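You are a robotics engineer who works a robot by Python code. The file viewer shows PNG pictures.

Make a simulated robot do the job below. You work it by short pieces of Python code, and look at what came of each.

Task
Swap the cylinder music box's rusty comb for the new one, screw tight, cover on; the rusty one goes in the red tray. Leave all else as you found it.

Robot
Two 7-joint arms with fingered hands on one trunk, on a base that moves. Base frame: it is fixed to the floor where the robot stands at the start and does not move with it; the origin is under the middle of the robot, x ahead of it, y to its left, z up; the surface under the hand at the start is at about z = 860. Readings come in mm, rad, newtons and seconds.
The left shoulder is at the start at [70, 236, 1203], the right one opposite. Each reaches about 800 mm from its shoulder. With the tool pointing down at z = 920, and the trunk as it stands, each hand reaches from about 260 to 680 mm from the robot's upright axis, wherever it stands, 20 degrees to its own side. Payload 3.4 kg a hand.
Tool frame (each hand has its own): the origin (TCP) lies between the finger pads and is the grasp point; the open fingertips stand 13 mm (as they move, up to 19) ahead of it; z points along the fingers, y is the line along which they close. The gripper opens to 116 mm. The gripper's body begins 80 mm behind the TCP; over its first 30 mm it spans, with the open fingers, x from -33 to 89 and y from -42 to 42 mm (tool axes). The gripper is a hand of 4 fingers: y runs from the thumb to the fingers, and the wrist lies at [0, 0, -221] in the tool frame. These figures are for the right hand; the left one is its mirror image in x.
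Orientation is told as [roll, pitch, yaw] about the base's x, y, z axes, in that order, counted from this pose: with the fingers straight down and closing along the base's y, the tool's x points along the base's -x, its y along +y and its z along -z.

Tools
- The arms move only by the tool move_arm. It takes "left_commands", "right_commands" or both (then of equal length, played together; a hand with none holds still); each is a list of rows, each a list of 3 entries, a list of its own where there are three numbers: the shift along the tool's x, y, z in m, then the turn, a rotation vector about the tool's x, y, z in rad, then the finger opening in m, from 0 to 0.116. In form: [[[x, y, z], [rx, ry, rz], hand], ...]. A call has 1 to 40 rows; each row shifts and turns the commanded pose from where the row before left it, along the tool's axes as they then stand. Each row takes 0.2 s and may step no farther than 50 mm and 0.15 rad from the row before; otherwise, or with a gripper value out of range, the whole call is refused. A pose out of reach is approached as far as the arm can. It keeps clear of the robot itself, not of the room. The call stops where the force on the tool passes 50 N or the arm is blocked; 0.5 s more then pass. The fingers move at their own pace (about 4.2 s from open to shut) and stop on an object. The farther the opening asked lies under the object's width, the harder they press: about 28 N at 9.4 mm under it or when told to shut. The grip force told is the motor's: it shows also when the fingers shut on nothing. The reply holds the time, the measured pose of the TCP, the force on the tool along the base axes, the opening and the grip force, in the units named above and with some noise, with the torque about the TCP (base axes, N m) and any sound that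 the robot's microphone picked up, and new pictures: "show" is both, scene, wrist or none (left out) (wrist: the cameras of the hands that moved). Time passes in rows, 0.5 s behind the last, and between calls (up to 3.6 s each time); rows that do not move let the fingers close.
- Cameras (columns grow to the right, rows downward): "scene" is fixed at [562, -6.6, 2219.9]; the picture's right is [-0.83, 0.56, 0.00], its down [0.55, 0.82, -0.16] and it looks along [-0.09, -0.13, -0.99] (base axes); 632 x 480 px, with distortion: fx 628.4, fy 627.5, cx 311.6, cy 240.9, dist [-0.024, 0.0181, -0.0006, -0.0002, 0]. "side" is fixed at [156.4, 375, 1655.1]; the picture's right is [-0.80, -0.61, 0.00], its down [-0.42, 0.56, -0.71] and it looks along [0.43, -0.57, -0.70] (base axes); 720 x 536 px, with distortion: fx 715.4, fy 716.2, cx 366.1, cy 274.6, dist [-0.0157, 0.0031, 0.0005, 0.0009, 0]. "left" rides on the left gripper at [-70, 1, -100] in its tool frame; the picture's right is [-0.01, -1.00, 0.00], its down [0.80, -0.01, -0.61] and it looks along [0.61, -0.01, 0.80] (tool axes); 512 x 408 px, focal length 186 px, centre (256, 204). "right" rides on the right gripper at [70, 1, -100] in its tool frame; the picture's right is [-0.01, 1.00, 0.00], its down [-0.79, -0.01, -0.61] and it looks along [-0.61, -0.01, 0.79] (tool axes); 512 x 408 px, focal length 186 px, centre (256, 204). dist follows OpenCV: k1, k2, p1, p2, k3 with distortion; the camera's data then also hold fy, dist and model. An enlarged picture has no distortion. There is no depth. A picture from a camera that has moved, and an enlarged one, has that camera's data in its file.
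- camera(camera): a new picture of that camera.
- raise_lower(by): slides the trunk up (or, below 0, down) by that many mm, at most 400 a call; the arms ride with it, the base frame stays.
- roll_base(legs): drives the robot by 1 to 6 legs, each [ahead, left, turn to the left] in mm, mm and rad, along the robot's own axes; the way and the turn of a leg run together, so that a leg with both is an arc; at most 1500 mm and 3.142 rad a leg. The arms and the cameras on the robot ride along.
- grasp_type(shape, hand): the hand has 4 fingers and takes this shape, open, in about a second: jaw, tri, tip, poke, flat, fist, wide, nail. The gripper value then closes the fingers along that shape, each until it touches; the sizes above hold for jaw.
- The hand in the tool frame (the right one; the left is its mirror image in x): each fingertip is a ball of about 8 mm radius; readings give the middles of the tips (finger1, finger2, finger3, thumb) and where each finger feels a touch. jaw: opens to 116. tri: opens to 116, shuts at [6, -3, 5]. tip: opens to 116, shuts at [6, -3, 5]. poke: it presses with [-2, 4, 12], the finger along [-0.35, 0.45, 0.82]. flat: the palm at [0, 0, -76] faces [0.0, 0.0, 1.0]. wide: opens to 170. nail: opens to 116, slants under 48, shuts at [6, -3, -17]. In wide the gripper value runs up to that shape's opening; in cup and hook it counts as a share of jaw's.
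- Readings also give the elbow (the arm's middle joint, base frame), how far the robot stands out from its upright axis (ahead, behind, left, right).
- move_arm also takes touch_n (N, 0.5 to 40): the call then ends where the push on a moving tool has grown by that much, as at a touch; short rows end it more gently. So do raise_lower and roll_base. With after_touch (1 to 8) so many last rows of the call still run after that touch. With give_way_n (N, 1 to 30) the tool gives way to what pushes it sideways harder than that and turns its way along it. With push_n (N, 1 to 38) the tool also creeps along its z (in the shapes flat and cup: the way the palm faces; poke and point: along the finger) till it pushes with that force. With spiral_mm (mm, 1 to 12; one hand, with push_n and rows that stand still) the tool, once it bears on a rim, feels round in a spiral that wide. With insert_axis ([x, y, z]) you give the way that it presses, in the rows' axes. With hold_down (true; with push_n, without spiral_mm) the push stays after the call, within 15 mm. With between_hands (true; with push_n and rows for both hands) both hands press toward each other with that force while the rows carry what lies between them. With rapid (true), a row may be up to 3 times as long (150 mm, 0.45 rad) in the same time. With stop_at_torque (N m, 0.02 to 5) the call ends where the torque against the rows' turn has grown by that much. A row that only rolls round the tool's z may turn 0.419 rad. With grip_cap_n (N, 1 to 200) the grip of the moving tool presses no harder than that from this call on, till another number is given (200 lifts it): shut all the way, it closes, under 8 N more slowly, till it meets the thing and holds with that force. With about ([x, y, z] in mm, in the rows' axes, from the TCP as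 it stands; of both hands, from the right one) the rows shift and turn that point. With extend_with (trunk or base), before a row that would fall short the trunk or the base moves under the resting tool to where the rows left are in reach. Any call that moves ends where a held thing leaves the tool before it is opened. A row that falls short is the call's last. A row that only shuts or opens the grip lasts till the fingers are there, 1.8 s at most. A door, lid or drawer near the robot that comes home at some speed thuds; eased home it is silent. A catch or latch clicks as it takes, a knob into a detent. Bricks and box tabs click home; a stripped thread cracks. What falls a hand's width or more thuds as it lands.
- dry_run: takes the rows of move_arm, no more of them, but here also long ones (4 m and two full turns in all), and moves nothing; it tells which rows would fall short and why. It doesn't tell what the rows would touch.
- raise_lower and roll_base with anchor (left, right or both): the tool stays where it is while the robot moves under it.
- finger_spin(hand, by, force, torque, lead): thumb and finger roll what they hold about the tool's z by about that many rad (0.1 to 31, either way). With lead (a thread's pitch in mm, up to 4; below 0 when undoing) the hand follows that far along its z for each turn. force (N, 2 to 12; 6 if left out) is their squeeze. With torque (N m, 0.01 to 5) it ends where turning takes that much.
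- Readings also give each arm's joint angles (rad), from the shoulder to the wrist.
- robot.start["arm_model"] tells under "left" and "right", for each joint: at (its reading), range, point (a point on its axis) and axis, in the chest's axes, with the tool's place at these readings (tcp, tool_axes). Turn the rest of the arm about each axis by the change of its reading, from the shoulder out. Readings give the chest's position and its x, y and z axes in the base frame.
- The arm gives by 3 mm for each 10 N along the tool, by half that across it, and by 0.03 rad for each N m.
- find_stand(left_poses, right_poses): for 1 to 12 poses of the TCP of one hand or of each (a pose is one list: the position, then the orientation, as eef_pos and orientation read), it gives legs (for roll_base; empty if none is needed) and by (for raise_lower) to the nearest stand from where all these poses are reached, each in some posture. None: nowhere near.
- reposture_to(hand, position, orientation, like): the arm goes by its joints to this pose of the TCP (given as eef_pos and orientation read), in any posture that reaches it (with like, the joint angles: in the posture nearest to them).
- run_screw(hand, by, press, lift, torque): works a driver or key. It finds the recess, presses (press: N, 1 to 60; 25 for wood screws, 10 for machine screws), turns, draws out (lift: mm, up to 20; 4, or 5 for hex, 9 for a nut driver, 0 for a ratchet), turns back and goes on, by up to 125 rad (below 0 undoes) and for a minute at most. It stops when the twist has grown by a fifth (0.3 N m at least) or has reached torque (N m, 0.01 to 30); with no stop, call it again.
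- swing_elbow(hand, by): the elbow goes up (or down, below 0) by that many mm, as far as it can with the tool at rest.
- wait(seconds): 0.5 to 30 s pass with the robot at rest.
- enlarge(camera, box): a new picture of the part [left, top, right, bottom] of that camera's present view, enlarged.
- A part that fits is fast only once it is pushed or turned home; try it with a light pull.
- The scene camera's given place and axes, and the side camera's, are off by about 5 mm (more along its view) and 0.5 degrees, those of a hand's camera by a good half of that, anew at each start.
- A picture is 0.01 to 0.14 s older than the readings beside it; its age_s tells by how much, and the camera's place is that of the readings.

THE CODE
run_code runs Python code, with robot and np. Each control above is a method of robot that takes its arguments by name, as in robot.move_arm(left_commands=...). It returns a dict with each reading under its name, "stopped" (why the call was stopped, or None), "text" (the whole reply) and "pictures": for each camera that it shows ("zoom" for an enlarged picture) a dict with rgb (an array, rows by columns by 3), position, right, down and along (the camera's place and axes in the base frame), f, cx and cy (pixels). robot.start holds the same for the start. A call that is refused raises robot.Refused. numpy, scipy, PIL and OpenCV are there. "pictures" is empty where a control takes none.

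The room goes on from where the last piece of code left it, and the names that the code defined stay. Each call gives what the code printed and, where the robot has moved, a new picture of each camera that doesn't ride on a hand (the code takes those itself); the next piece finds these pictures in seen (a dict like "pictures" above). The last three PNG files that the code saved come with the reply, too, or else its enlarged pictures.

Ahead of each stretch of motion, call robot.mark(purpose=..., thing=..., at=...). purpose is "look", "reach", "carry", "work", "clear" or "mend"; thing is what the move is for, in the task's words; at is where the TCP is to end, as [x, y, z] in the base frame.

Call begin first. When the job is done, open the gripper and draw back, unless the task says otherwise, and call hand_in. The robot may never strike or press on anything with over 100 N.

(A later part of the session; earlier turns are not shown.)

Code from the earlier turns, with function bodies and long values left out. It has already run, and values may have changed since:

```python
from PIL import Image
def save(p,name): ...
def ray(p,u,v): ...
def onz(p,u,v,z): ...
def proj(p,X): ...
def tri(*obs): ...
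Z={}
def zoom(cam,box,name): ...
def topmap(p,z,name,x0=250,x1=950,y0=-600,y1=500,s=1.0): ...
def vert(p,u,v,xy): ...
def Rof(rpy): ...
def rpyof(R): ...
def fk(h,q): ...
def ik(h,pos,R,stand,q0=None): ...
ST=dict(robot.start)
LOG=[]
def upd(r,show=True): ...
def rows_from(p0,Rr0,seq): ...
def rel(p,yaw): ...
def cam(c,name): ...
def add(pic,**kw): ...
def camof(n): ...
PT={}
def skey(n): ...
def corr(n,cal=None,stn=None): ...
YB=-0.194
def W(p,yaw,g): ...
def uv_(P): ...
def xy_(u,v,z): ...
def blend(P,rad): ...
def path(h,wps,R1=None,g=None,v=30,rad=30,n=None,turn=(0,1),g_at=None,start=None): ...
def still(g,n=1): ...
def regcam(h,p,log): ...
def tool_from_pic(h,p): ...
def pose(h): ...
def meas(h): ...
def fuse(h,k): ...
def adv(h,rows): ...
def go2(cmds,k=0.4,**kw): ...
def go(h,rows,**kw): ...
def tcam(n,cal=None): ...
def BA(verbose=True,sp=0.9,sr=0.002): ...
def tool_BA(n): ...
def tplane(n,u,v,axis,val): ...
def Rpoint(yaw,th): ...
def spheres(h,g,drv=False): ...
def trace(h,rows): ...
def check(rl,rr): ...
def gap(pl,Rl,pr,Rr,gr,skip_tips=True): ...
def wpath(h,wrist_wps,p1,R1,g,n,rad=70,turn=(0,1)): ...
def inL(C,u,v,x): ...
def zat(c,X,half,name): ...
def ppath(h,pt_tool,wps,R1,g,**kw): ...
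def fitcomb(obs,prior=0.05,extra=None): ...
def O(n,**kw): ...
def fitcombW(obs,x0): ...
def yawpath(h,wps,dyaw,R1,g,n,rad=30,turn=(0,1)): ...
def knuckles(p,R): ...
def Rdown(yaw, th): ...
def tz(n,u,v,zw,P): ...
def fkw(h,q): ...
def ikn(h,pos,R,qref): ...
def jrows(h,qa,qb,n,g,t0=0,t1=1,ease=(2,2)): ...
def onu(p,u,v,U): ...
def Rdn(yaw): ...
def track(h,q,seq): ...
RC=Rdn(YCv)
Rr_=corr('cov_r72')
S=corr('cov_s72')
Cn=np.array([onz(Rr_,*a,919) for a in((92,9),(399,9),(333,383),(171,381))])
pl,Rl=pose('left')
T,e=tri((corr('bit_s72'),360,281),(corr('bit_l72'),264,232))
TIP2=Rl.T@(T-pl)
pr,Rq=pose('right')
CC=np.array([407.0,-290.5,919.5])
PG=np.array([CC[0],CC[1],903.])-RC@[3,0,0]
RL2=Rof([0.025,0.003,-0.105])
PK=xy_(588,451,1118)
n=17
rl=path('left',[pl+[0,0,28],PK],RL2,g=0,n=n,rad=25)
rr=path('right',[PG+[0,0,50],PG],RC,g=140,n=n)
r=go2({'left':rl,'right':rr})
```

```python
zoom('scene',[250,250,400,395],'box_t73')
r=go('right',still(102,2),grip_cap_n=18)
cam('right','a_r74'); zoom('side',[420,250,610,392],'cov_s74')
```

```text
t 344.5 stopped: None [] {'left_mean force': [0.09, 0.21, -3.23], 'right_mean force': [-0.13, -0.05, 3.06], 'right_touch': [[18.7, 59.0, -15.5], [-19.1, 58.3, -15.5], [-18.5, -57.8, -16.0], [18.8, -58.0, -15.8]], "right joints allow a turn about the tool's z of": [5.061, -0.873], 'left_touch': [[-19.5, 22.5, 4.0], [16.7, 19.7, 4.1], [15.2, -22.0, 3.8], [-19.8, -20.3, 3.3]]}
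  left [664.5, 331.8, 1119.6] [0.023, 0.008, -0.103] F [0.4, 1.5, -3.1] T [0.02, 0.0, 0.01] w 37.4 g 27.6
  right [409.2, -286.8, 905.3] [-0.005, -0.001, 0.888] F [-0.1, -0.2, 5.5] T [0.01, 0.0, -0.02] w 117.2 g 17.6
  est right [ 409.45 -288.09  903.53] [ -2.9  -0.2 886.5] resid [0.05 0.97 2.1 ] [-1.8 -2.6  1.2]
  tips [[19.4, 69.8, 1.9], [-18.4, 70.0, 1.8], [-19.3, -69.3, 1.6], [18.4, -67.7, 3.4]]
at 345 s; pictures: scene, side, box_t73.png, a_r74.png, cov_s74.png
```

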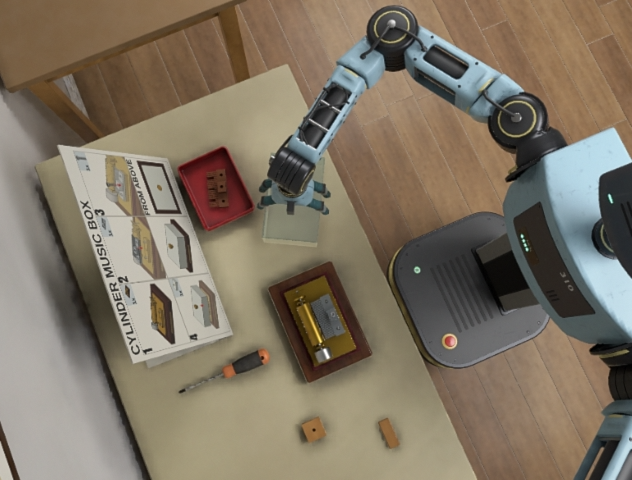

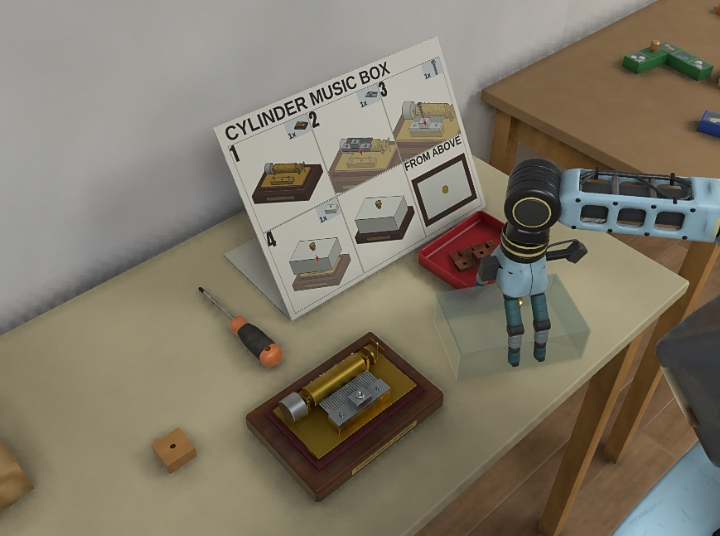

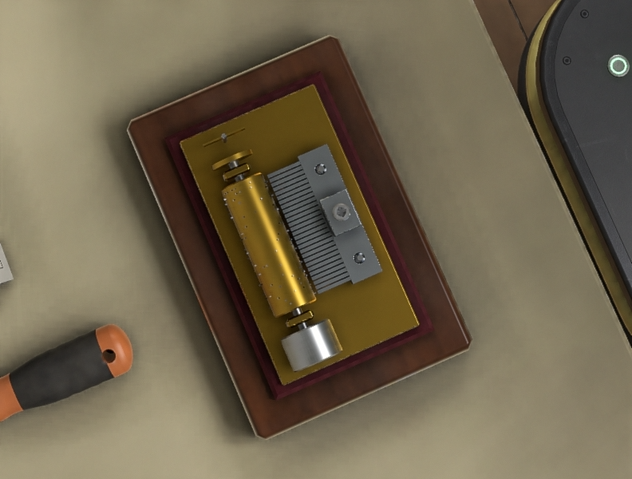

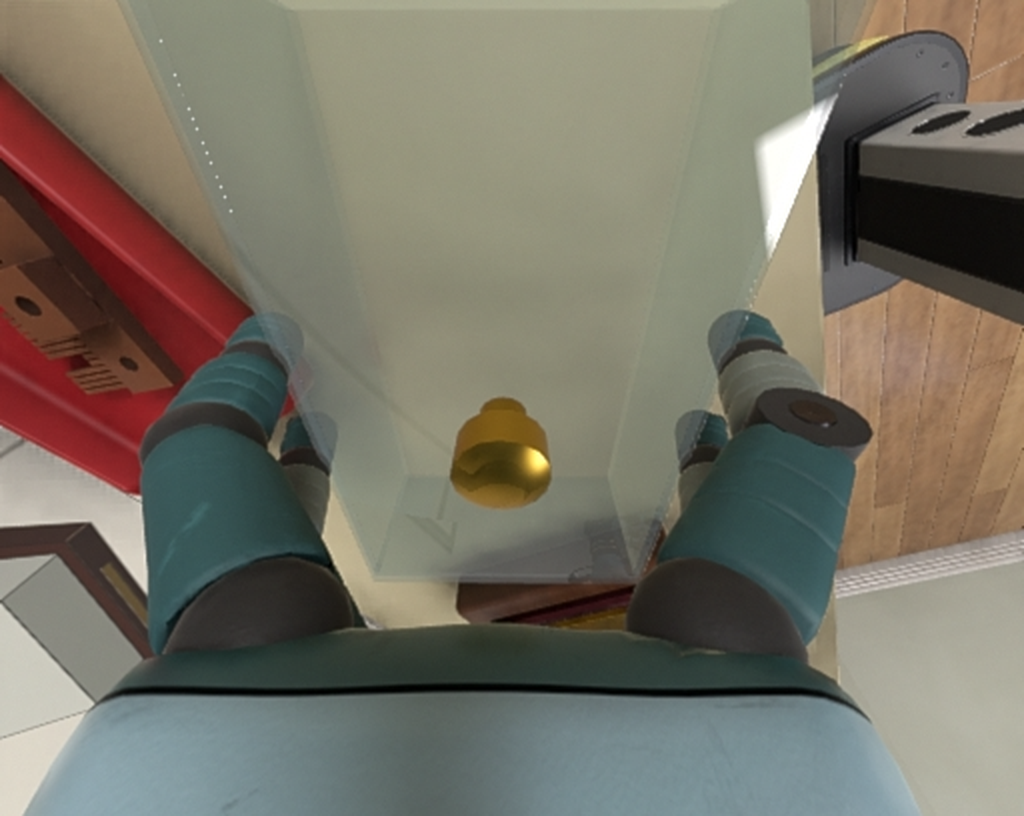

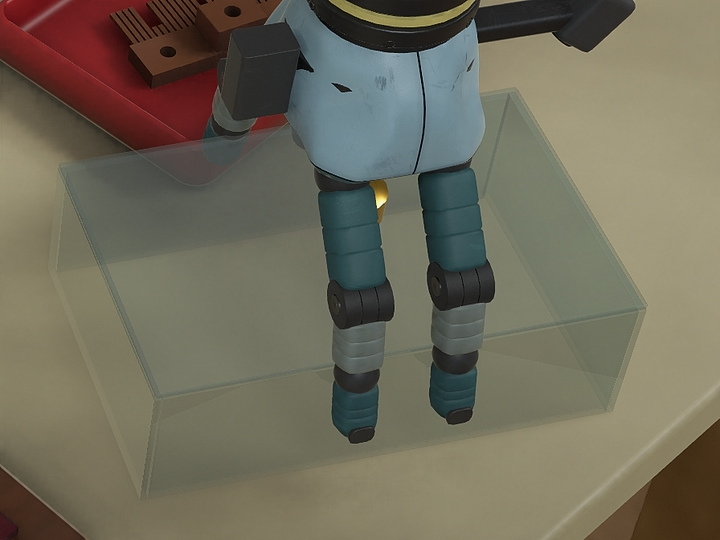

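```python
HOME=np.mean([PT[k] for k in('cFR','cNR','cNL','cFL')],0); print(HOME,uv_(HOME))
robot.mark(purpose='carry',thing='cover',at=[float(HOME[0]),float(HOME[1]),936.])
pr,Rq=pose('right')
r=go('right',rows_from(pr,Rq,[(pr+[0,0,z],Rq,102) for z in(1.5,4.5,9,13,15)]))
cam('right','a_r75'); zoom('side',[420,250,610,392],'cov_s75')
```

```text
[507.63 -44.49 950.62] [506.68  54.2  950.62]
t 346.1 stopped: None [] {'right_touch': [[18.5, 61.0, -3.4], [-18.3, 59.7, -4.1], [-19.5, -56.6, -14.2], [18.8, -56.2, -13.2]], 'left_touch': [[-19.1, 22.3, 4.0], [17.3, 18.6, 3.8], [15.1, -21.1, 3.9], [-19.4, -20.6, 2.6]], "right joints allow a turn about the tool's z of": [5.061, -0.873]}
  left [664.8, 331.4, 1119.7] [0.026, 0.009, -0.103] F [0.7, 0.2, -4.1] T [0.02, 0.02, 0.01] w 37.4 g 27.2
  right [409.6, -288.0, 919.4] [-0.005, -0.001, 0.888] F [-0.7, 1.3, 2.6] T [-0.01, 0.01, -0.02] w 110.0 g 17.8
  est right [ 409.46 -288.04  918.49] [ -3.7  -0.4 886.8] resid [ 0.03  0.11 -0.1 ] [-0.8 -2.1  0.7]
  tips [[18.2, 68.4, 2.7], [-19.4, 67.8, 2.8], [-19.6, -65.5, 2.6], [18.8, -66.3, 3.7]]
at 346 s; pictures: scene, side, a_r75.png, cov_s75.png
```

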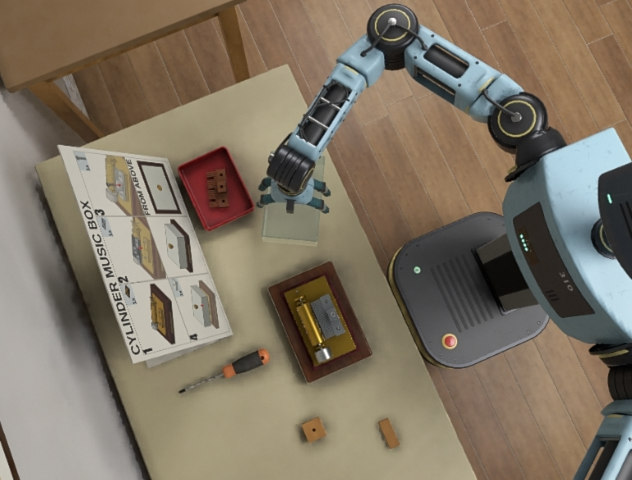

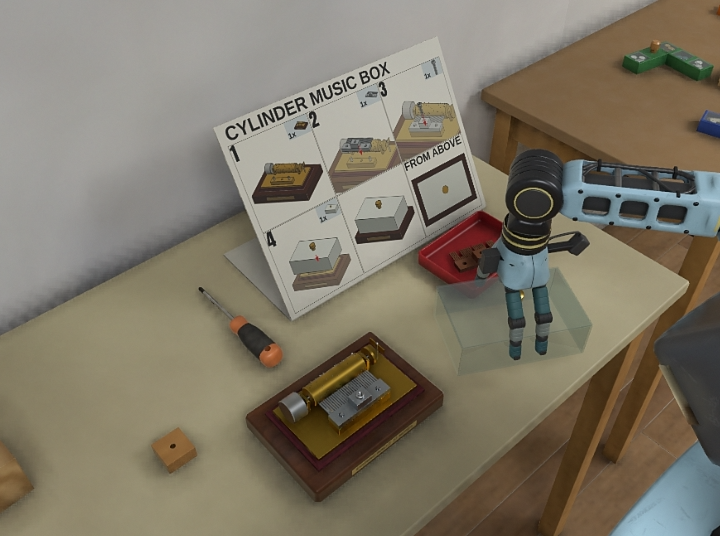

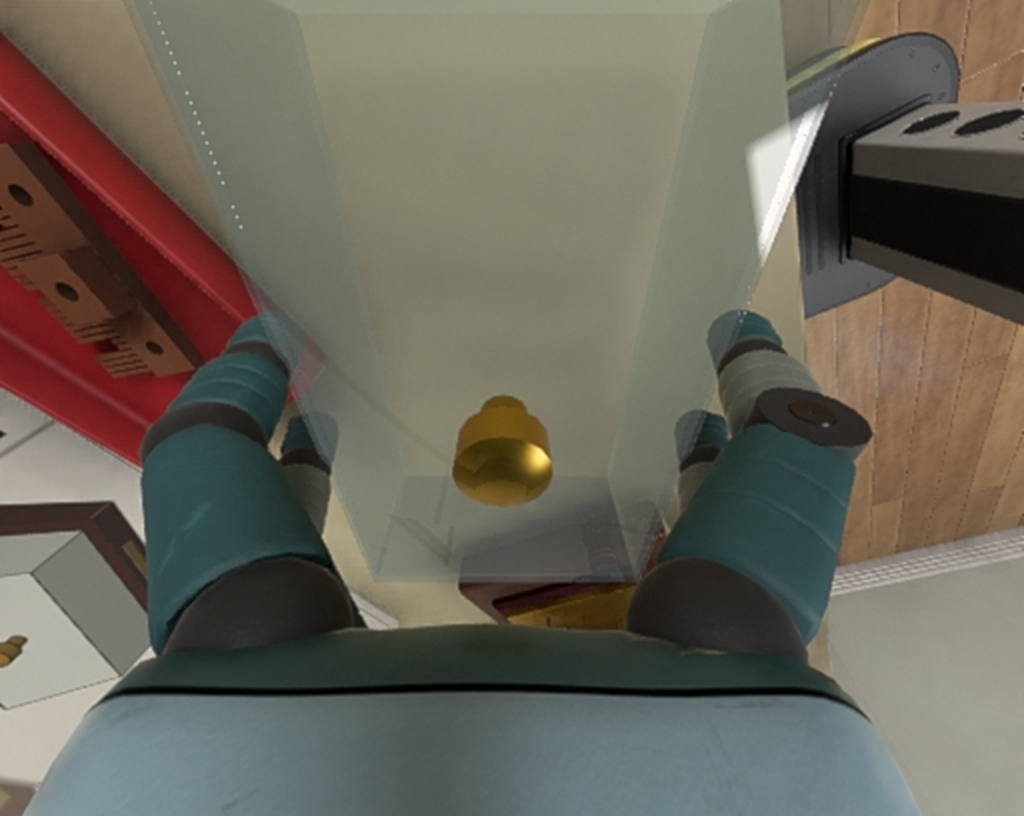

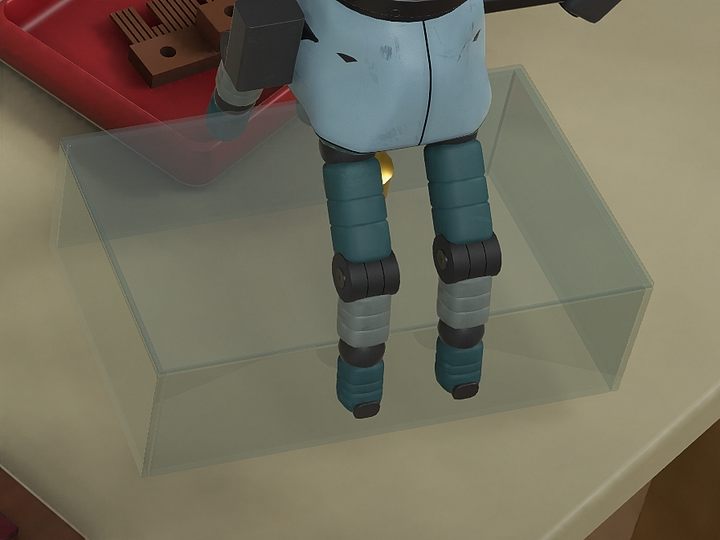

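```python
cam('right','a_r76'); zoom('side',[420,250,610,392],'cov_s76')
def knobc(n):
    a=Z[n]['rgb'].astype(float); m=(a[...,0]-a[...,2]>35)&(a[...,1]-a[...,2]>20); m[:180]=0; m[265:]=0; m[:,:215]=0; m[:,290:]=0
    ys,xs=np.nonzero(m); return xs.min(),xs.max(),ys.min(),ys.max(),xs.mean().round(2),ys.mean().round(2)
for n in('a_r73','a_r74','a_r75','a_r76'): print(n,knobc(n))
S=corr('box_s73'); Tt=corr('box_t73')
for nm,a,b in(('NL',(285,421),(431,331)),('NR',(585,195),(322,71)),('FL',(133,265),(277,397))):
    X,e=tri((S,*a),(Tt,*b)); print(nm,uv_(X),e)
zoom('side',[290,420,350,480],'pl_s76')
```

```text
a_r73 (np.int64(224), np.int64(275), np.int64(200), np.int64(258), np.float64(249.24), np.float64(231.07))
a_r74 (np.int64(225), np.int64(275), np.int64(198), np.int64(254), np.float64(250.27), np.float64(228.04))
a_r75 (np.int64(227), np.int64(276), np.int64(197), np.int64(252), np.float64(251.02), np.float64(226.74))
a_r76 (np.int64(226), np.int64(276), np.int64(197), np.int64(252), np.float64(250.98), np.float64(226.7))
NL [453.79 143.4  895.14] [0.61, 0.61]
NR [452.02 -34.29 896.48] [0.54, 0.54]
FL [560.06 143.77 894.32] [0.8, 0.8]
at 346 s; pictures: a_r76.png, cov_s76.png, pl_s76.png
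```

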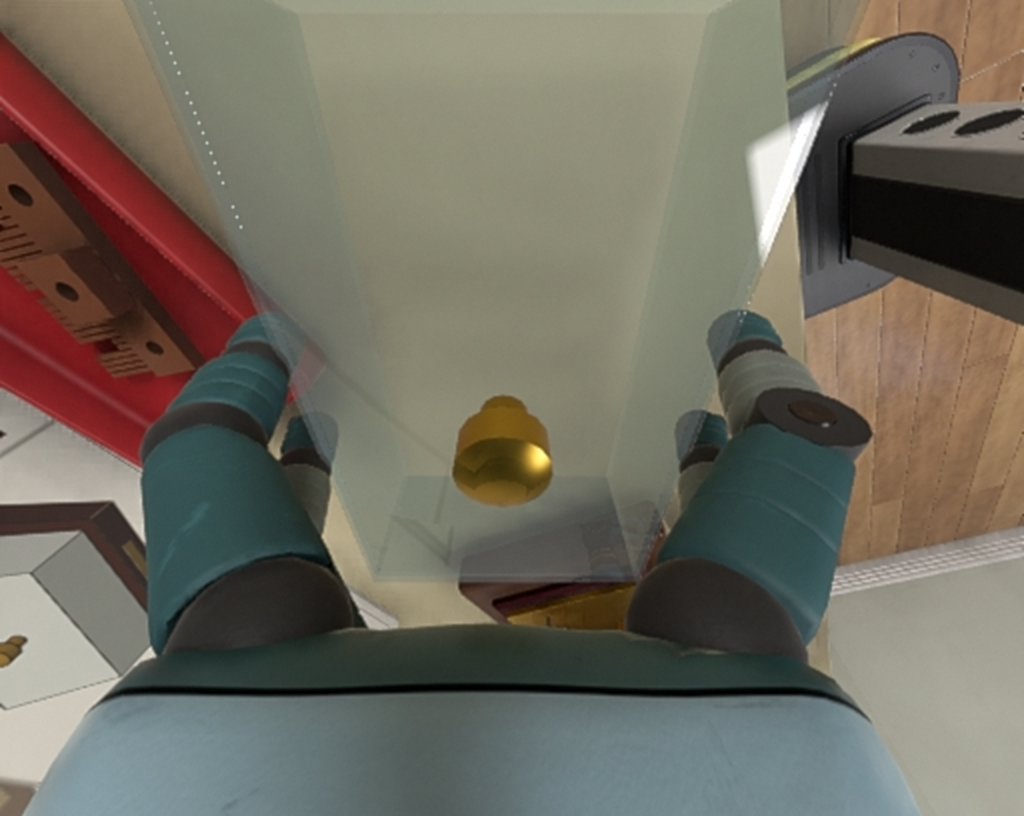

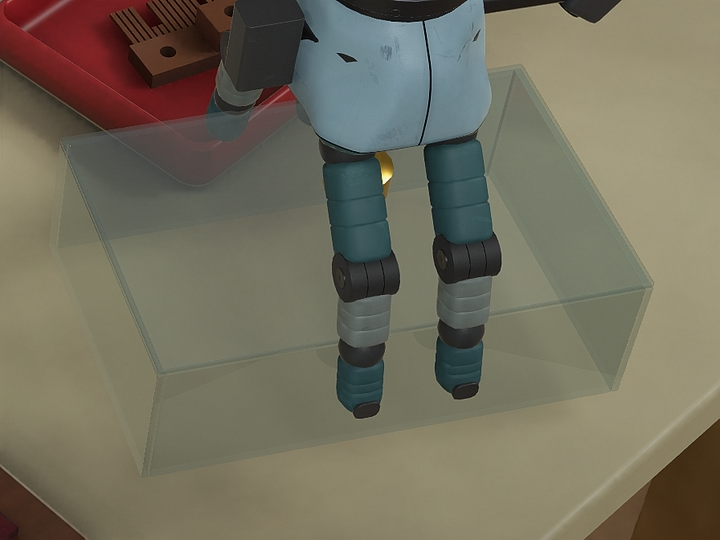

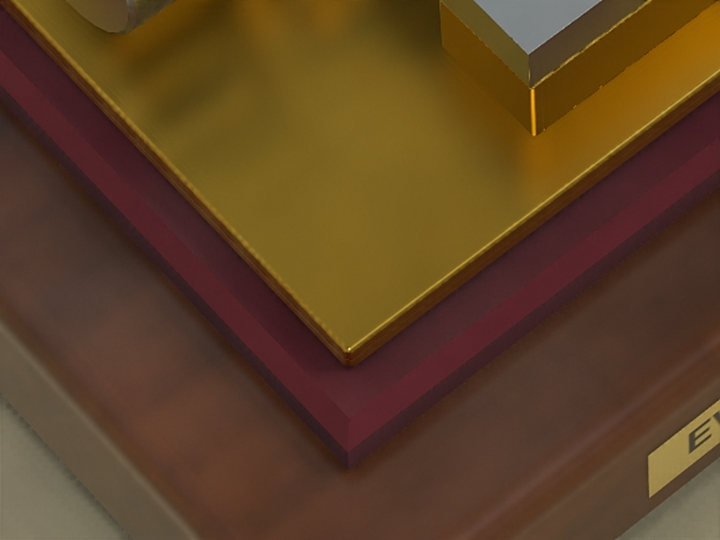

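```python
pr,Rq=pose('right'); RH=Rof([-0.003,0,YB+np.pi/2+0.001]); PH=np.array([HOME[0],HOME[1],1003.])-RH@[3.5,0.8,0]
a=pr.copy(); a[2]=1012; b=PH.copy(); b[2]=1012; c=PH.copy(); c[2]=992
rr=path('right',[a,b,c],RH,g=102,n=24,rad=35,turn=(0.2,0.9))
for p,R,g in trace('right',rr): print(uv_(p).round(),rpyof(R)[2].round(2))
t=robot.dry_run(right_commands=rr)['text']; print(t[:100]); print(track('right',np.array(ST['right_joint angles']),trace('right',rr))[::6].round(2))
if t.startswith('every'):
    r=go('right',rr); print(ST['right_joint angles'])
    cam('right','a_r77'); print(knobc('a_r77')); zoom('side',[235,270,465,470],'cov_s77'); zoom('scene',[250,250,400,395],'cov_t77')
```

```text
[ 457. -204.  921.] 0.89
[ 457. -204.  930.] 0.89
[ 457. -204.  944.] 0.89
[ 457. -204.  960.] 0.89
[ 457. -204.  977.] 0.89
[ 458. -200.  993.] 0.89
[ 460. -188. 1005.] 0.9
[ 463. -173. 1010.] 0.92
[ 466. -156. 1012.] 0.95
[ 470. -140. 1012.] 0.99
[ 473. -123. 1012.] 1.03
[ 476. -107. 1012.] 1.08
[ 479.  -90. 1012.] 1.13
[ 482.  -74. 1012.] 1.18
[ 485.  -57. 1012.] 1.23
[ 489.  -41. 1012.] 1.27
[ 492.  -24. 1012.] 1.31
[ 495.   -8. 1012.] 1.34
[ 498.    9. 1012.] 1.37
[ 501.   25. 1011.] 1.38
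[ 504.   42. 1008.] 1.38
[ 507.   54. 1002.] 1.38
[507.  58. 995.] 1.38
[507.  58. 992.] 1.38
every row is in reach
right fingertips at the last pose, as now bent (base frame): [[439.0, -47.0, 9
[[ 1.17  1.19 -1.27  1.8   1.41 -1.53 -2.06]
 [ 1.31  1.15 -1.19  1.82  1.5  -1.73 -2.02]
 [ 1.37  0.87 -1.22  1.77  1.48 -1.78 -2.03]
 [ 1.41  0.56 -1.28  1.59  1.44 -1.78 -2.12]]
t 348.0 stopped: stopped in row 6 (right hand): the held thing left the tool; the commanded pose is now the measured one [] {'stopped in row 6 (right hand)': 'the held thing left the tool; the commanded pose is now the measured one', 'left_touch': [[-19.6, 21.8, 4.6], [17.1, 18.7, 4.3], [15.1, -21.0, 3.2], [-20.0, -19.8, 2.4]], "right joints allow a turn about the tool's z of": [5.061, -0.873]}
  left [663.2, 330.8, 1118.3] [0.023, 0.003, -0.104] F [-0.4, 0.7, -2.4] T [0.02, 0.05, -0.02] w 37.4 g 27.6
  right [409.6, -284.1, 990.0] [-0.003, -0.001, 0.888] F [-0.1, -0.4, 0.1] T [0.02, 0.02, 0.0] w 101.1 g 0.1
  est right [ 409.95 -285.18  989.92] [ -3.6   0.  887.2] resid [ -99.13 -243.96   -2.08] [  -0.3   -0.6 -490.6]
  tips [[18.7, 58.5, 4.8], [-19.4, 59.2, 4.7], [-18.9, -59.9, 5.5], [19.3, -58.2, 4.3]]
[1.269, 1.201, -1.183, 1.854, 1.489, -1.696, -2.028]
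(np.int64(215), np.int64(289), np.int64(180), np.int64(264), np.float64(234.18), np.float64(236.33))
at 348 s; pictures: scene, side, a_r77.png, cov_s77.png, cov_t77.png
```

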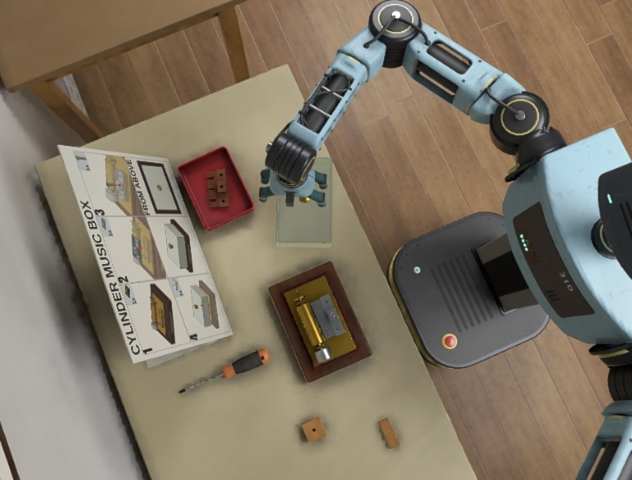

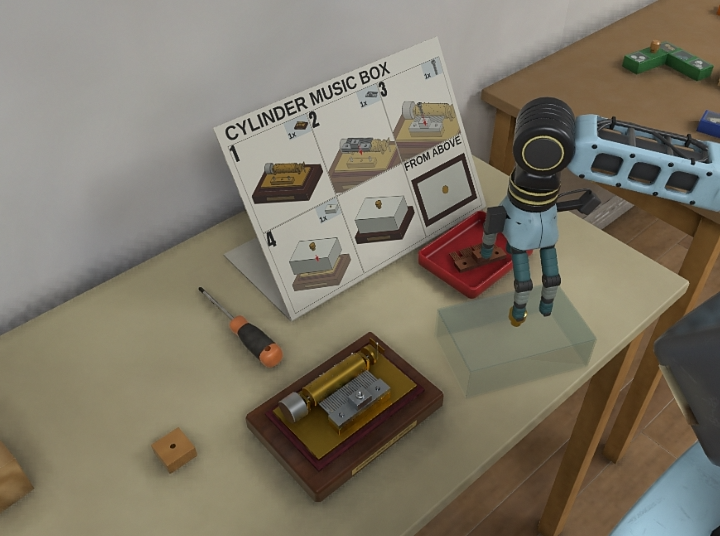

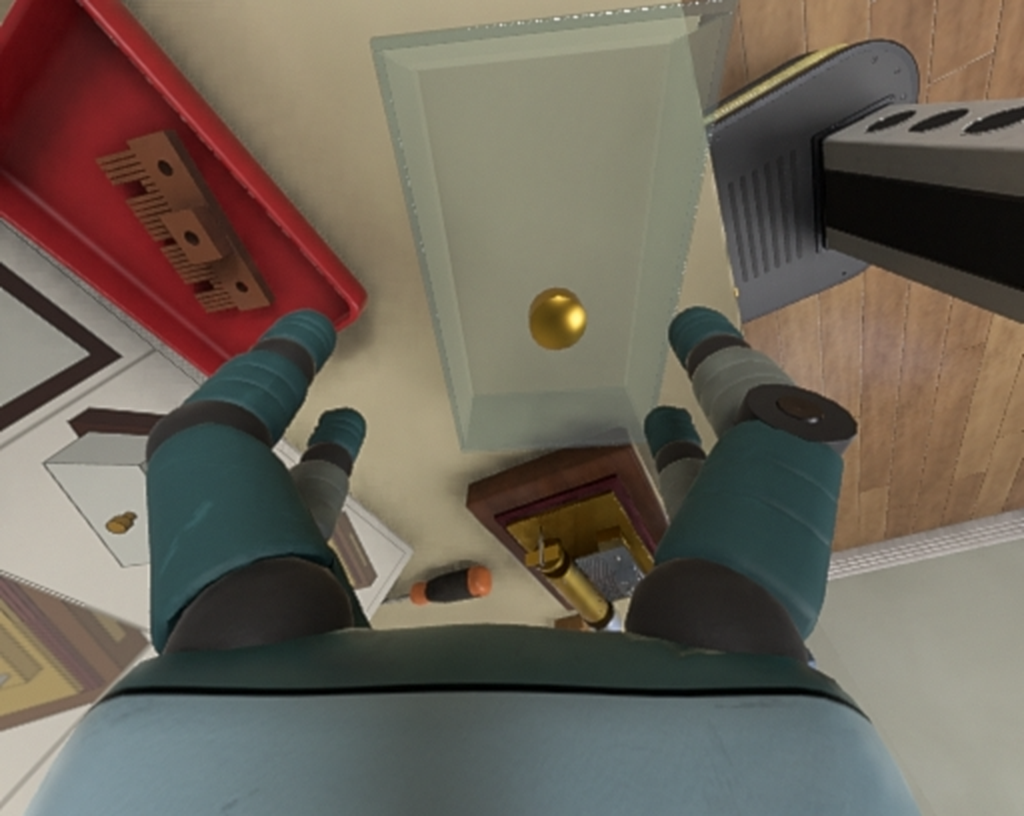

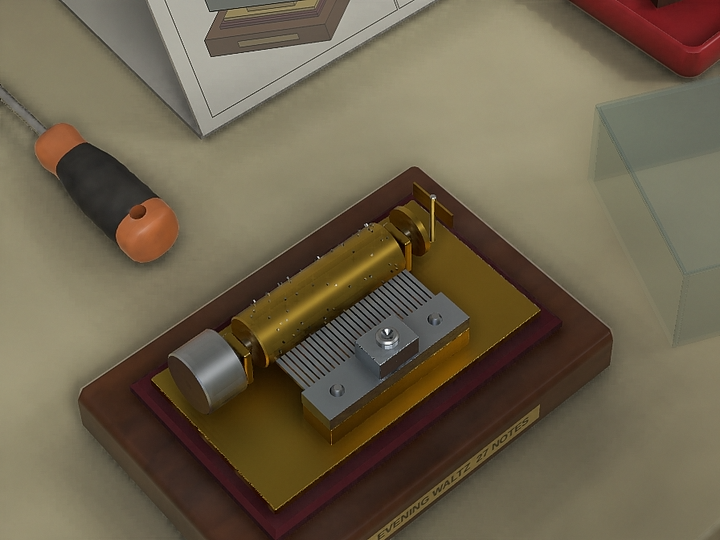

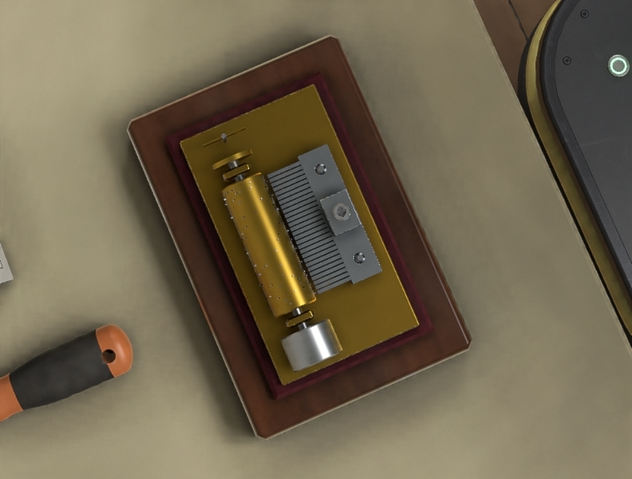

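```python
for l in LOG:
    if l.get('right_grasp_force',0)>1 or (l['stopped'] and 'left the tool' in l['stopped']):
        print(l['t'],l['right_shape'],'z',l['right_eef_pos'][2],'w',l['right_gripper_width'],'g',l['right_grasp_force'],'F',l['right_ft_force'],l.get('right_mean force'),'tips',[t[1:] for t in l['right_fingertips']],'touch',l.get('right_touch'),(l['stopped'] or '')[:50])
a=Z['a_r74']['rgb'].astype(int); b=Z['a_r75']['rgb'].astype(int); print(Z['a_r74'].get('age_s'),Z['a_r75'].get('age_s'),Z['a_r76'].get('age_s'))
Image.fromarray(np.clip(128+2*(b-a),0,255).astype(np.uint8)).resize((1024,816)).save('c.png')
zoom('side',[420,265,610,407],'cov_s78'); zat('right',xy_(440,-190,935),30,'knob_r78')
```

```text
12.7 tri z 971.6 w 19.0 g 15.7 F [0.8, 0.2, 0.4] [0.06, 0.04, 0.09] tips [[16.4, 3.7], [5.5, -0.1], [-5.3, 0.0], [-17.6, 3.8]] touch [[19.6, 12.0, 3.4], None, None, [18.5, -13.4, 3.9]] 
15.3 tri z 1057.7 w 17.7 g 10.2 F [0.6, 0.5, -1.9] None tips [[17.0, 3.8], [5.6, 0.6], [-5.1, 1.0], [-17.6, 3.8]] touch [[18.6, 12.1, 4.0], None, None, [19.2, -12.0, 4.2]] 
19.1 tri z 1007.1 w 11.9 g 0.1 F [0.2, 0.0, -0.3] None tips [[6.6, 2.0], [8.1, 1.9], [-7.7, 1.4], [-10.9, 3.3]] touch None stopped in row 16 (right hand): the held thing lef
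165.8 tri z 935.1 w 14.1 g 2.7 F [0.5, 0.2, 4.0] [-0.63, -0.09, 2.12] tips [[17.2, 4.1], [9.0, 5.0], [-9.6, 5.5], [-16.9, 4.2]] touch [None, [-18.2, 10.3, 14.3], [-14.1, -9.8, 13.7], [18.6, -9.7, 3.9]] 
167.0 tri z 935.0 w 13.2 g 14.0 F [0.3, 1.1, 3.5] [0.08, 0.13, 3.7] tips [[13.9, 3.0], [9.0, 5.0], [-8.9, 5.4], [-14.3, 3.0]] touch [[19.1, 9.6, 2.8], [-18.5, 10.1, 14.4], [-19.0, -9.5, 13.4], [18.9, -9.0, 2.9]] 
169.2 tri z 952.9 w 12.6 g 14.3 F [-0.1, -0.7, -1.6] None tips [[13.9, 3.0], [9.0, 5.0], [-8.9, 5.4], [-14.7, 3.3]] touch [[19.0, 9.1, 3.4], [-18.7, 9.1, 14.3], [-18.9, -10.8, 14.2], [19.4, -9.5, 3.9]] 
175.5 tri z 900.9 w 12.8 g 13.4 F [-0.5, 0.5, -0.4] None tips [[13.9, 3.0], [9.0, 5.0], [-8.9, 5.4], [-14.7, 3.3]] touch [[18.7, 8.9, 3.2], [-18.7, 10.4, 13.5], [-18.4, -9.8, 13.7], [18.9, -8.7, 3.4]] 
178.2 tri z 885.4 w 12.8 g 13.9 F [0.0, 0.1, 0.3] None tips [[13.8, 4.1], [9.0, 5.0], [-8.9, 5.4], [-14.8, 2.9]] touch [[18.9, 9.2, 3.5], [-18.6, 9.8, 13.7], [-19.0, -9.7, 14.8], [18.6, -9.0, 3.1]] stopped in row 11 (right hand): the force on the t
191.0 tri z 891.7 w 10.5 g 14.5 F [-0.6, 0.6, 2.2] [0.17, -0.15, 2.15] tips [[14.8, 4.2], [8.7, 5.1], [-10.2, 4.4], [-14.1, 3.7]] touch [[19.0, 9.1, 4.4], [-14.8, 10.1, 13.4], [-20.9, -10.1, 14.6], [17.0, -9.4, 3.9]] 
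192.6 tri z 915.2 w 10.4 g 14.0 F [-0.4, 0.5, -2.6] None tips [[14.8, 4.2], [8.7, 5.1], [-10.2, 4.4], [-14.1, 3.7]] touch [[18.9, 9.5, 4.3], [-15.3, 10.4, 14.5], [-20.8, -10.3, 13.2], [18.0, -8.9, 3.8]] 
197.2 tri z 950.0 w 10.4 g 13.9 F [-0.8, -0.7, -0.8] None tips [[14.8, 4.2], [8.7, 5.1], [-10.2, 4.4], [-14.1, 3.7]] touch [[18.9, 8.9, 4.2], [-14.8, 9.4, 14.3], [-20.9, -10.1, 13.1], [18.2, -9.1, 3.7]] 
201.1 tri z 934.7 w 10.4 g 13.9 F [0.2, -0.3, -0.3] None tips [[14.8, 4.2], [8.7, 5.1], [-10.2, 4.4], [-14.1, 3.7]] touch [[19.0, 8.6, 3.9], [-15.8, 9.5, 13.7], [-21.9, -9.9, 14.3], [17.6, -8.7, 3.9]] stopped in row 15 (right hand): the force on the t
212.4 tri z 897.9 w 4.0 g 3.1 F [-0.8, -0.6, 0.5] [0.02, -0.17, 0.15] tips [[11.2, 5.0], [6.6, 4.7], [-6.9, 4.9], [-11.5, 5.0]] touch [[20.4, 5.0, 4.9], None, None, [20.6, -5.3, 3.7]] 
214.4 tri z 897.9 w 4.0 g 3.1 F [1.1, -0.7, 0.5] [-0.27, -0.3, -0.02] tips [[11.2, 5.0], [6.6, 4.7], [-6.9, 4.9], [-11.5, 5.0]] touch [[19.2, 4.6, 4.6], None, None, [20.2, -4.5, 4.0]] 
216.0 tri z 908.1 w 4.0 g 3.0 F [-0.2, -0.1, 0.2] None tips [[11.2, 5.0], [6.6, 4.7], [-6.9, 4.9], [-12.1, 5.3]] touch [[20.0, 4.8, 5.0], None, None, [19.8, -6.0, 4.1]] 
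217.3 tri z 920.6 w 4.0 g 3.2 F [-0.1, 0.2, -0.4] None tips [[11.2, 5.0], [6.6, 4.7], [-6.9, 4.9], [-12.1, 5.3]] touch [[20.3, 5.1, 4.6], None, None, [20.5, -6.8, 4.1]] 
219.1 tri z 988.0 w 0.0 g 3.4 F [0.3, 0.7, 0.0] None tips [[6.6, 5.1], [6.8, 5.9], [-6.5, 6.0], [-7.8, 5.1]] touch None stopped in row 8 (right hand): the held thing left
235.1 nail z 852.2 w 0.0 g 4.9 F [0.0, -0.5, 3.4] [0.2, 0.0, 3.32] tips [[7.0, -18.1], [6.5, -18.0], [-6.1, -18.5], [-5.3, -18.4]] touch [[17.6, 3.3, -12.6], None, None, [20.3, -0.6, -12.9]] 
235.9 nail z 858.5 w 0.0 g 5.3 F [-0.9, 0.5, -0.8] None tips [[6.3, -17.9], [6.5, -18.0], [-6.1, -18.5], [-4.5, -18.3]] touch [[17.2, 3.3, -10.5], None, None, [16.9, -0.3, -9.9]] 
239.9 nail z 857.8 w 0.0 g 4.6 F [-0.6, 0.1, -0.8] None tips [[6.3, -17.9], [6.5, -18.0], [-6.1, -18.5], [-4.5, -18.3]] touch [[16.6, 3.6, -10.4], None, None, [16.7, -1.4, -9.9]] 
241.8 nail z 852.8 w 0.0 g 5.1 F [-1.8, -0.1, 1.2] None tips [[6.3, -17.9], [6.5, -18.0], [-6.1, -18.5], [-4.5, -18.3]] touch [[15.6, 2.8, -10.6], None, None, [16.7, -1.0, -11.2]] stopped in row 6 (right hand): the force on the to
250.8 nail z 851.3 w 0.0 g 2.8 F [-0.9, -0.5, 2.8] [-0.91, -0.57, 2.8] tips [[6.4, -17.5], [6.7, -17.4], [-8.1, -19.9], [-7.7, -18.6]] touch [None, [-18.2, 0.6, -15.0], [-18.2, -3.7, -14.9], None] 
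251.8 nail z 856.5 w 0.0 g 2.9 F [0.2, 0.1, 0.1] None tips [[6.4, -17.5], [5.4, -18.9], [-7.1, -18.0], [-7.7, -18.6]] touch None 
258.4 nail z 851.7 w 0.0 g 2.5 F [-0.5, 0.0, 5.0] [0.1, -0.68, 3.01] tips [[6.7, -18.1], [8.1, -18.8], [-7.2, -18.4], [-7.7, -18.0]] touch [None, [-20.1, 3.3, -13.4], [-19.2, -2.3, -14.4], None] 
260.1 nail z 851.6 w 0.0 g 3.2 F [-0.3, -1.0, 5.6] [-0.86, -0.63, 4.7] tips [[6.7, -18.1], [6.8, -19.3], [-7.2, -18.4], [-7.7, -18.0]] touch [None, [-20.9, 2.5, -14.0], [-18.7, -1.6, -13.8], None] 
273.6 nail z 852.0 w 0.0 g 5.3 F [-1.5, 0.2, 3.5] [-0.37, 0.38, 3.07] tips [[7.0, -18.5], [6.0, -19.4], [-6.0, -17.5], [-6.0, -18.2]] touch [[18.0, 2.4, -15.3], None, None, [17.9, -1.8, -14.8]] 
274.7 nail z 858.6 w 0.0 g 5.7 F [0.3, -0.9, -0.3] None tips [[5.6, -18.2], [6.1, -18.4], [-6.0, -17.5], [-6.0, -18.2]] touch [[18.4, 2.0, -11.2], None, None, [19.7, -2.0, -9.7]] 
278.3 nail z 1038.3 w 0.0 g 5.7 F [0.0, 0.2, -0.2] None tips [[5.6, -18.2], [6.1, -18.4], [-6.0, -17.5], [-6.0, -18.2]] touch [[19.6, 1.6, -11.6], None, None, [19.1, -1.6, -12.0]] 
279.4 nail z 1039.7 w 0.0 g 6.5 F [0.1, -1.3, -0.4] None tips [[5.6, -18.2], [6.1, -18.4], [-6.0, -17.5], [-6.0, -18.2]] touch [[18.7, 1.4, -10.8], None, None, [19.8, -2.3, -10.9]] 
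283.8 nail z 1070.1 w 0.0 g 6.6 F [-0.1, -0.6, 0.4] None tips [[5.6, -18.2], [6.1, -18.4], [-6.0, -17.5], [-5.5, -17.5]] touch [[18.1, 2.3, -11.0], None, None, [18.7, -1.8, -9.9]] 
286.2 nail z 1152.5 w 0.0 g 6.0 F [0.9, -0.3, -0.9] None tips [[5.6, -18.2], [6.1, -18.4], [-6.0, -17.5], [-5.5, -17.5]] touch [[19.7, 2.6, -10.7], None, None, [19.3, -1.7, -10.4]] 
290.7 nail z 1043.6 w 0.0 g 6.4 F [-1.1, 0.9, 0.1] None tips [[5.6, -18.2], [6.1, -18.4], [-6.0, -17.5], [-5.5, -17.5]] touch [[19.0, 2.3, -9.9], None, None, [19.0, -2.6, -9.4]] 
293.9 nail z 980.2 w 0.0 g 5.6 F [0.4, -0.3, -0.2] None tips [[5.6, -18.2], [6.1, -18.4], [-6.0, -17.5], [-5.5, -17.5]] touch [[19.1, 1.9, -9.5], None, None, [19.6, -1.2, -10.8]] 
295.3 nail z 973.7 w 0.0 g 6.1 F [-0.4, 0.1, 0.6] None tips [[5.6, -18.2], [6.1, -18.4], [-6.0, -17.5], [-5.5, -17.5]] touch [[18.4, 0.5, -9.8], None, None, [19.6, -2.4, -9.8]] 
297.3 nail z 963.9 w 0.0 g 5.8 F [-0.4, -0.5, 0.0] None tips [[5.6, -18.2], [6.1, -18.4], [-6.0, -17.5], [-5.5, -17.5]] touch [[19.1, 1.5, -10.5], None, None, [19.7, -2.7, -9.9]] 
344.5 wide z 905.3 w 117.2 g 17.6 F [-0.1, -0.2, 5.5] [-0.13, -0.05, 3.06] tips [[69.8, 1.9], [70.0, 1.8], [-69.3, 1.6], [-67.7, 3.4]] touch [[18.7, 59.0, -15.5], [-19.1, 58.3, -15.5], [-18.5, -57.8, -16.0], [18.8, -58.0, -15.8]] 
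346.1 wide z 919.4 w 110.0 g 17.8 F [-0.7, 1.3, 2.6] None tips [[68.4, 2.7], [67.8, 2.8], [-65.5, 2.6], [-66.3, 3.7]] touch [[18.5, 61.0, -3.4], [-18.3, 59.7, -4.1], [-19.5, -56.6, -14.2], [18.8, -56.2, -13.2]] 
348.0 wide z 990.0 w 101.1 g 0.1 F [-0.1, -0.4, 0.1] None tips [[58.5, 4.8], [59.2, 4.7], [-59.9, 5.5], [-58.2, 4.3]] touch None stopped in row 6 (right hand): the held thing left
0.035 0.036 0.036
at 348 s; pictures: c.png, cov_s78.png, knob_r78.png
```

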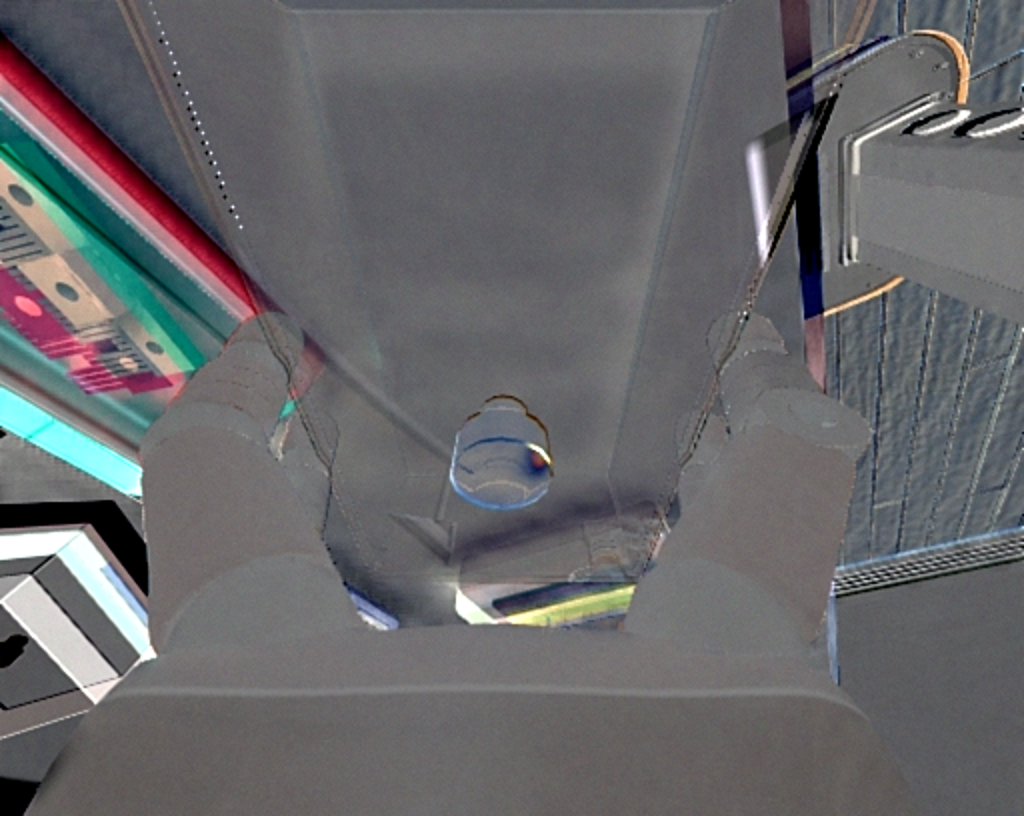

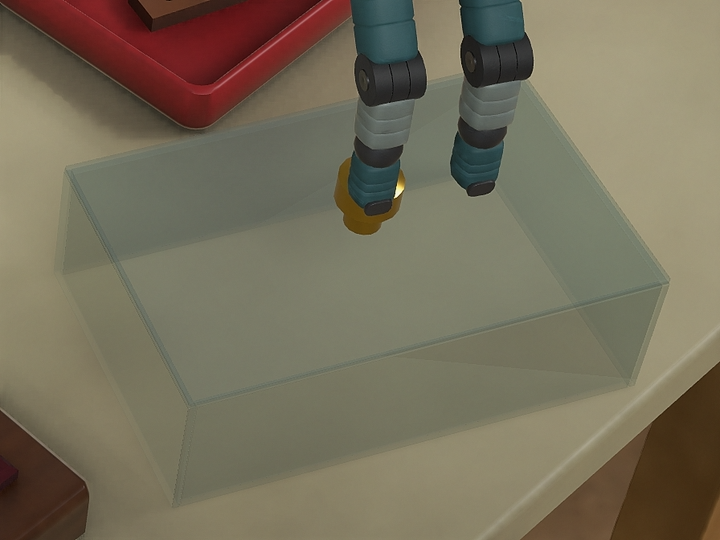

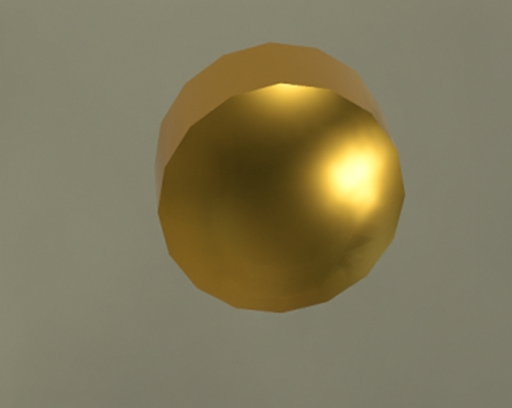

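```python
Image.fromarray(Z['a_r74']['rgb']).crop((320,140,460,320)).resize((840,1080),Image.BICUBIC).save('c.png')
zoom('right',[300,135,470,270],'fin_r78')
P=corr('knob_s3'); save(Z['knob_s3'],'c2.png'); print(P['f'],[proj(P,[HOME[0],HOME[1],950.6+z]).round() for z in(0,4,8,12,16,20,24)],np.linalg.norm(P['position']-HOME))
for l in LOG:
    if l.get('left_grasp_force',0)>1 and l['t']<110: print(l['t'],l['left_gripper_width'],l['left_grasp_force'],l['left_fingertips'],l.get('left_touch'))
```

```text
4289.9 [array([332., 383.]), array([331., 371.]), array([331., 359.]), array([331., 347.]), array([330., 335.]), array([330., 322.]), array([329., 310.])] 896.4077473693569
27.1 37.8 19.5 [[-19.3, 25.9, 3.6], [19.1, 25.1, 3.6], [18.5, -25.5, 4.4], [-19.0, -25.7, 3.8]] [[-18.5, 21.3, 3.5], [17.1, 20.6, 4.9], [16.3, -21.9, 3.8], [-19.2, -21.2, 4.5]]
29.5 37.1 27.8 [[-19.3, 25.9, 3.6], [18.7, 23.8, 3.3], [18.9, -24.9, 3.9], [-19.3, -24.4, 4.5]] [[-18.9, 21.1, 4.6], [17.6, 19.8, 4.3], [15.4, -21.9, 4.1], [-19.8, -20.4, 4.4]]
35.4 37.7 27.8 [[-19.3, 25.9, 3.6], [18.7, 25.2, 4.2], [18.9, -24.9, 3.9], [-19.3, -24.4, 4.5]] [[-18.3, 21.4, 4.1], [17.1, 20.2, 3.6], [15.5, -22.5, 3.8], [-18.8, -20.3, 3.8]]
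37.5 37.6 28.0 [[-19.3, 25.9, 3.6], [18.7, 25.2, 4.2], [18.9, -24.9, 3.9], [-19.3, -24.4, 4.5]] [[-18.8, 20.1, 4.3], [16.2, 19.6, 4.1], [15.7, -22.1, 3.8], [-19.1, -20.6, 4.7]]
40.1 37.7 27.4 [[-19.3, 25.9, 3.6], [19.2, 23.5, 4.6], [18.9, -24.9, 3.9], [-18.9, -26.0, 4.0]] [[-19.1, 21.0, 3.6], [17.5, 20.5, 4.4], [16.1, -22.3, 4.0], [-18.1, -20.8, 4.8]]
46.5 37.6 27.6 [[-19.3, 25.0, 4.4], [19.2, 23.5, 4.6], [18.9, -24.9, 3.9], [-18.9, -26.0, 4.0]] [[-18.7, 20.0, 4.1], [17.4, 20.3, 3.9], [16.5, -22.3, 4.0], [-18.1, -21.7, 4.3]]
47.9 37.6 27.9 [[-19.3, 25.0, 4.4], [19.2, 23.5, 4.6], [18.9, -24.9, 3.9], [-18.9, -26.0, 4.0]] [[-19.1, 20.6, 3.3], [17.3, 19.5, 4.3], [16.0, -22.2, 4.5], [-19.2, -21.4, 4.3]]
72.6 37.7 27.7 [[-18.6, 26.5, 4.5], [19.2, 23.5, 4.6], [18.9, -24.9, 3.9], [-18.5, -24.9, 2.9]] [[-18.9, 21.3, 4.9], [17.3, 20.6, 3.8], [15.1, -22.7, 3.7], [-19.4, -21.1, 3.9]]
74.6 37.7 28.0 [[-18.6, 26.5, 4.5], [19.2, 23.5, 4.6], [18.9, -24.9, 3.9], [-18.5, -24.9, 2.9]] [[-18.9, 20.8, 3.3], [16.9, 19.6, 4.1], [15.2, -21.3, 4.4], [-19.4, -20.9, 4.1]]
75.4 37.7 28.4 [[-18.6, 26.5, 4.5], [19.2, 23.5, 4.6], [18.9, -24.9, 3.9], [-18.5, -24.9, 2.9]] [[-18.9, 21.3, 4.2], [17.3, 19.4, 5.0], [14.6, -22.9, 3.9], [-19.0, -20.8, 4.0]]
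at 348 s; pictures: c.png, fin_r78.png, c2.png
```

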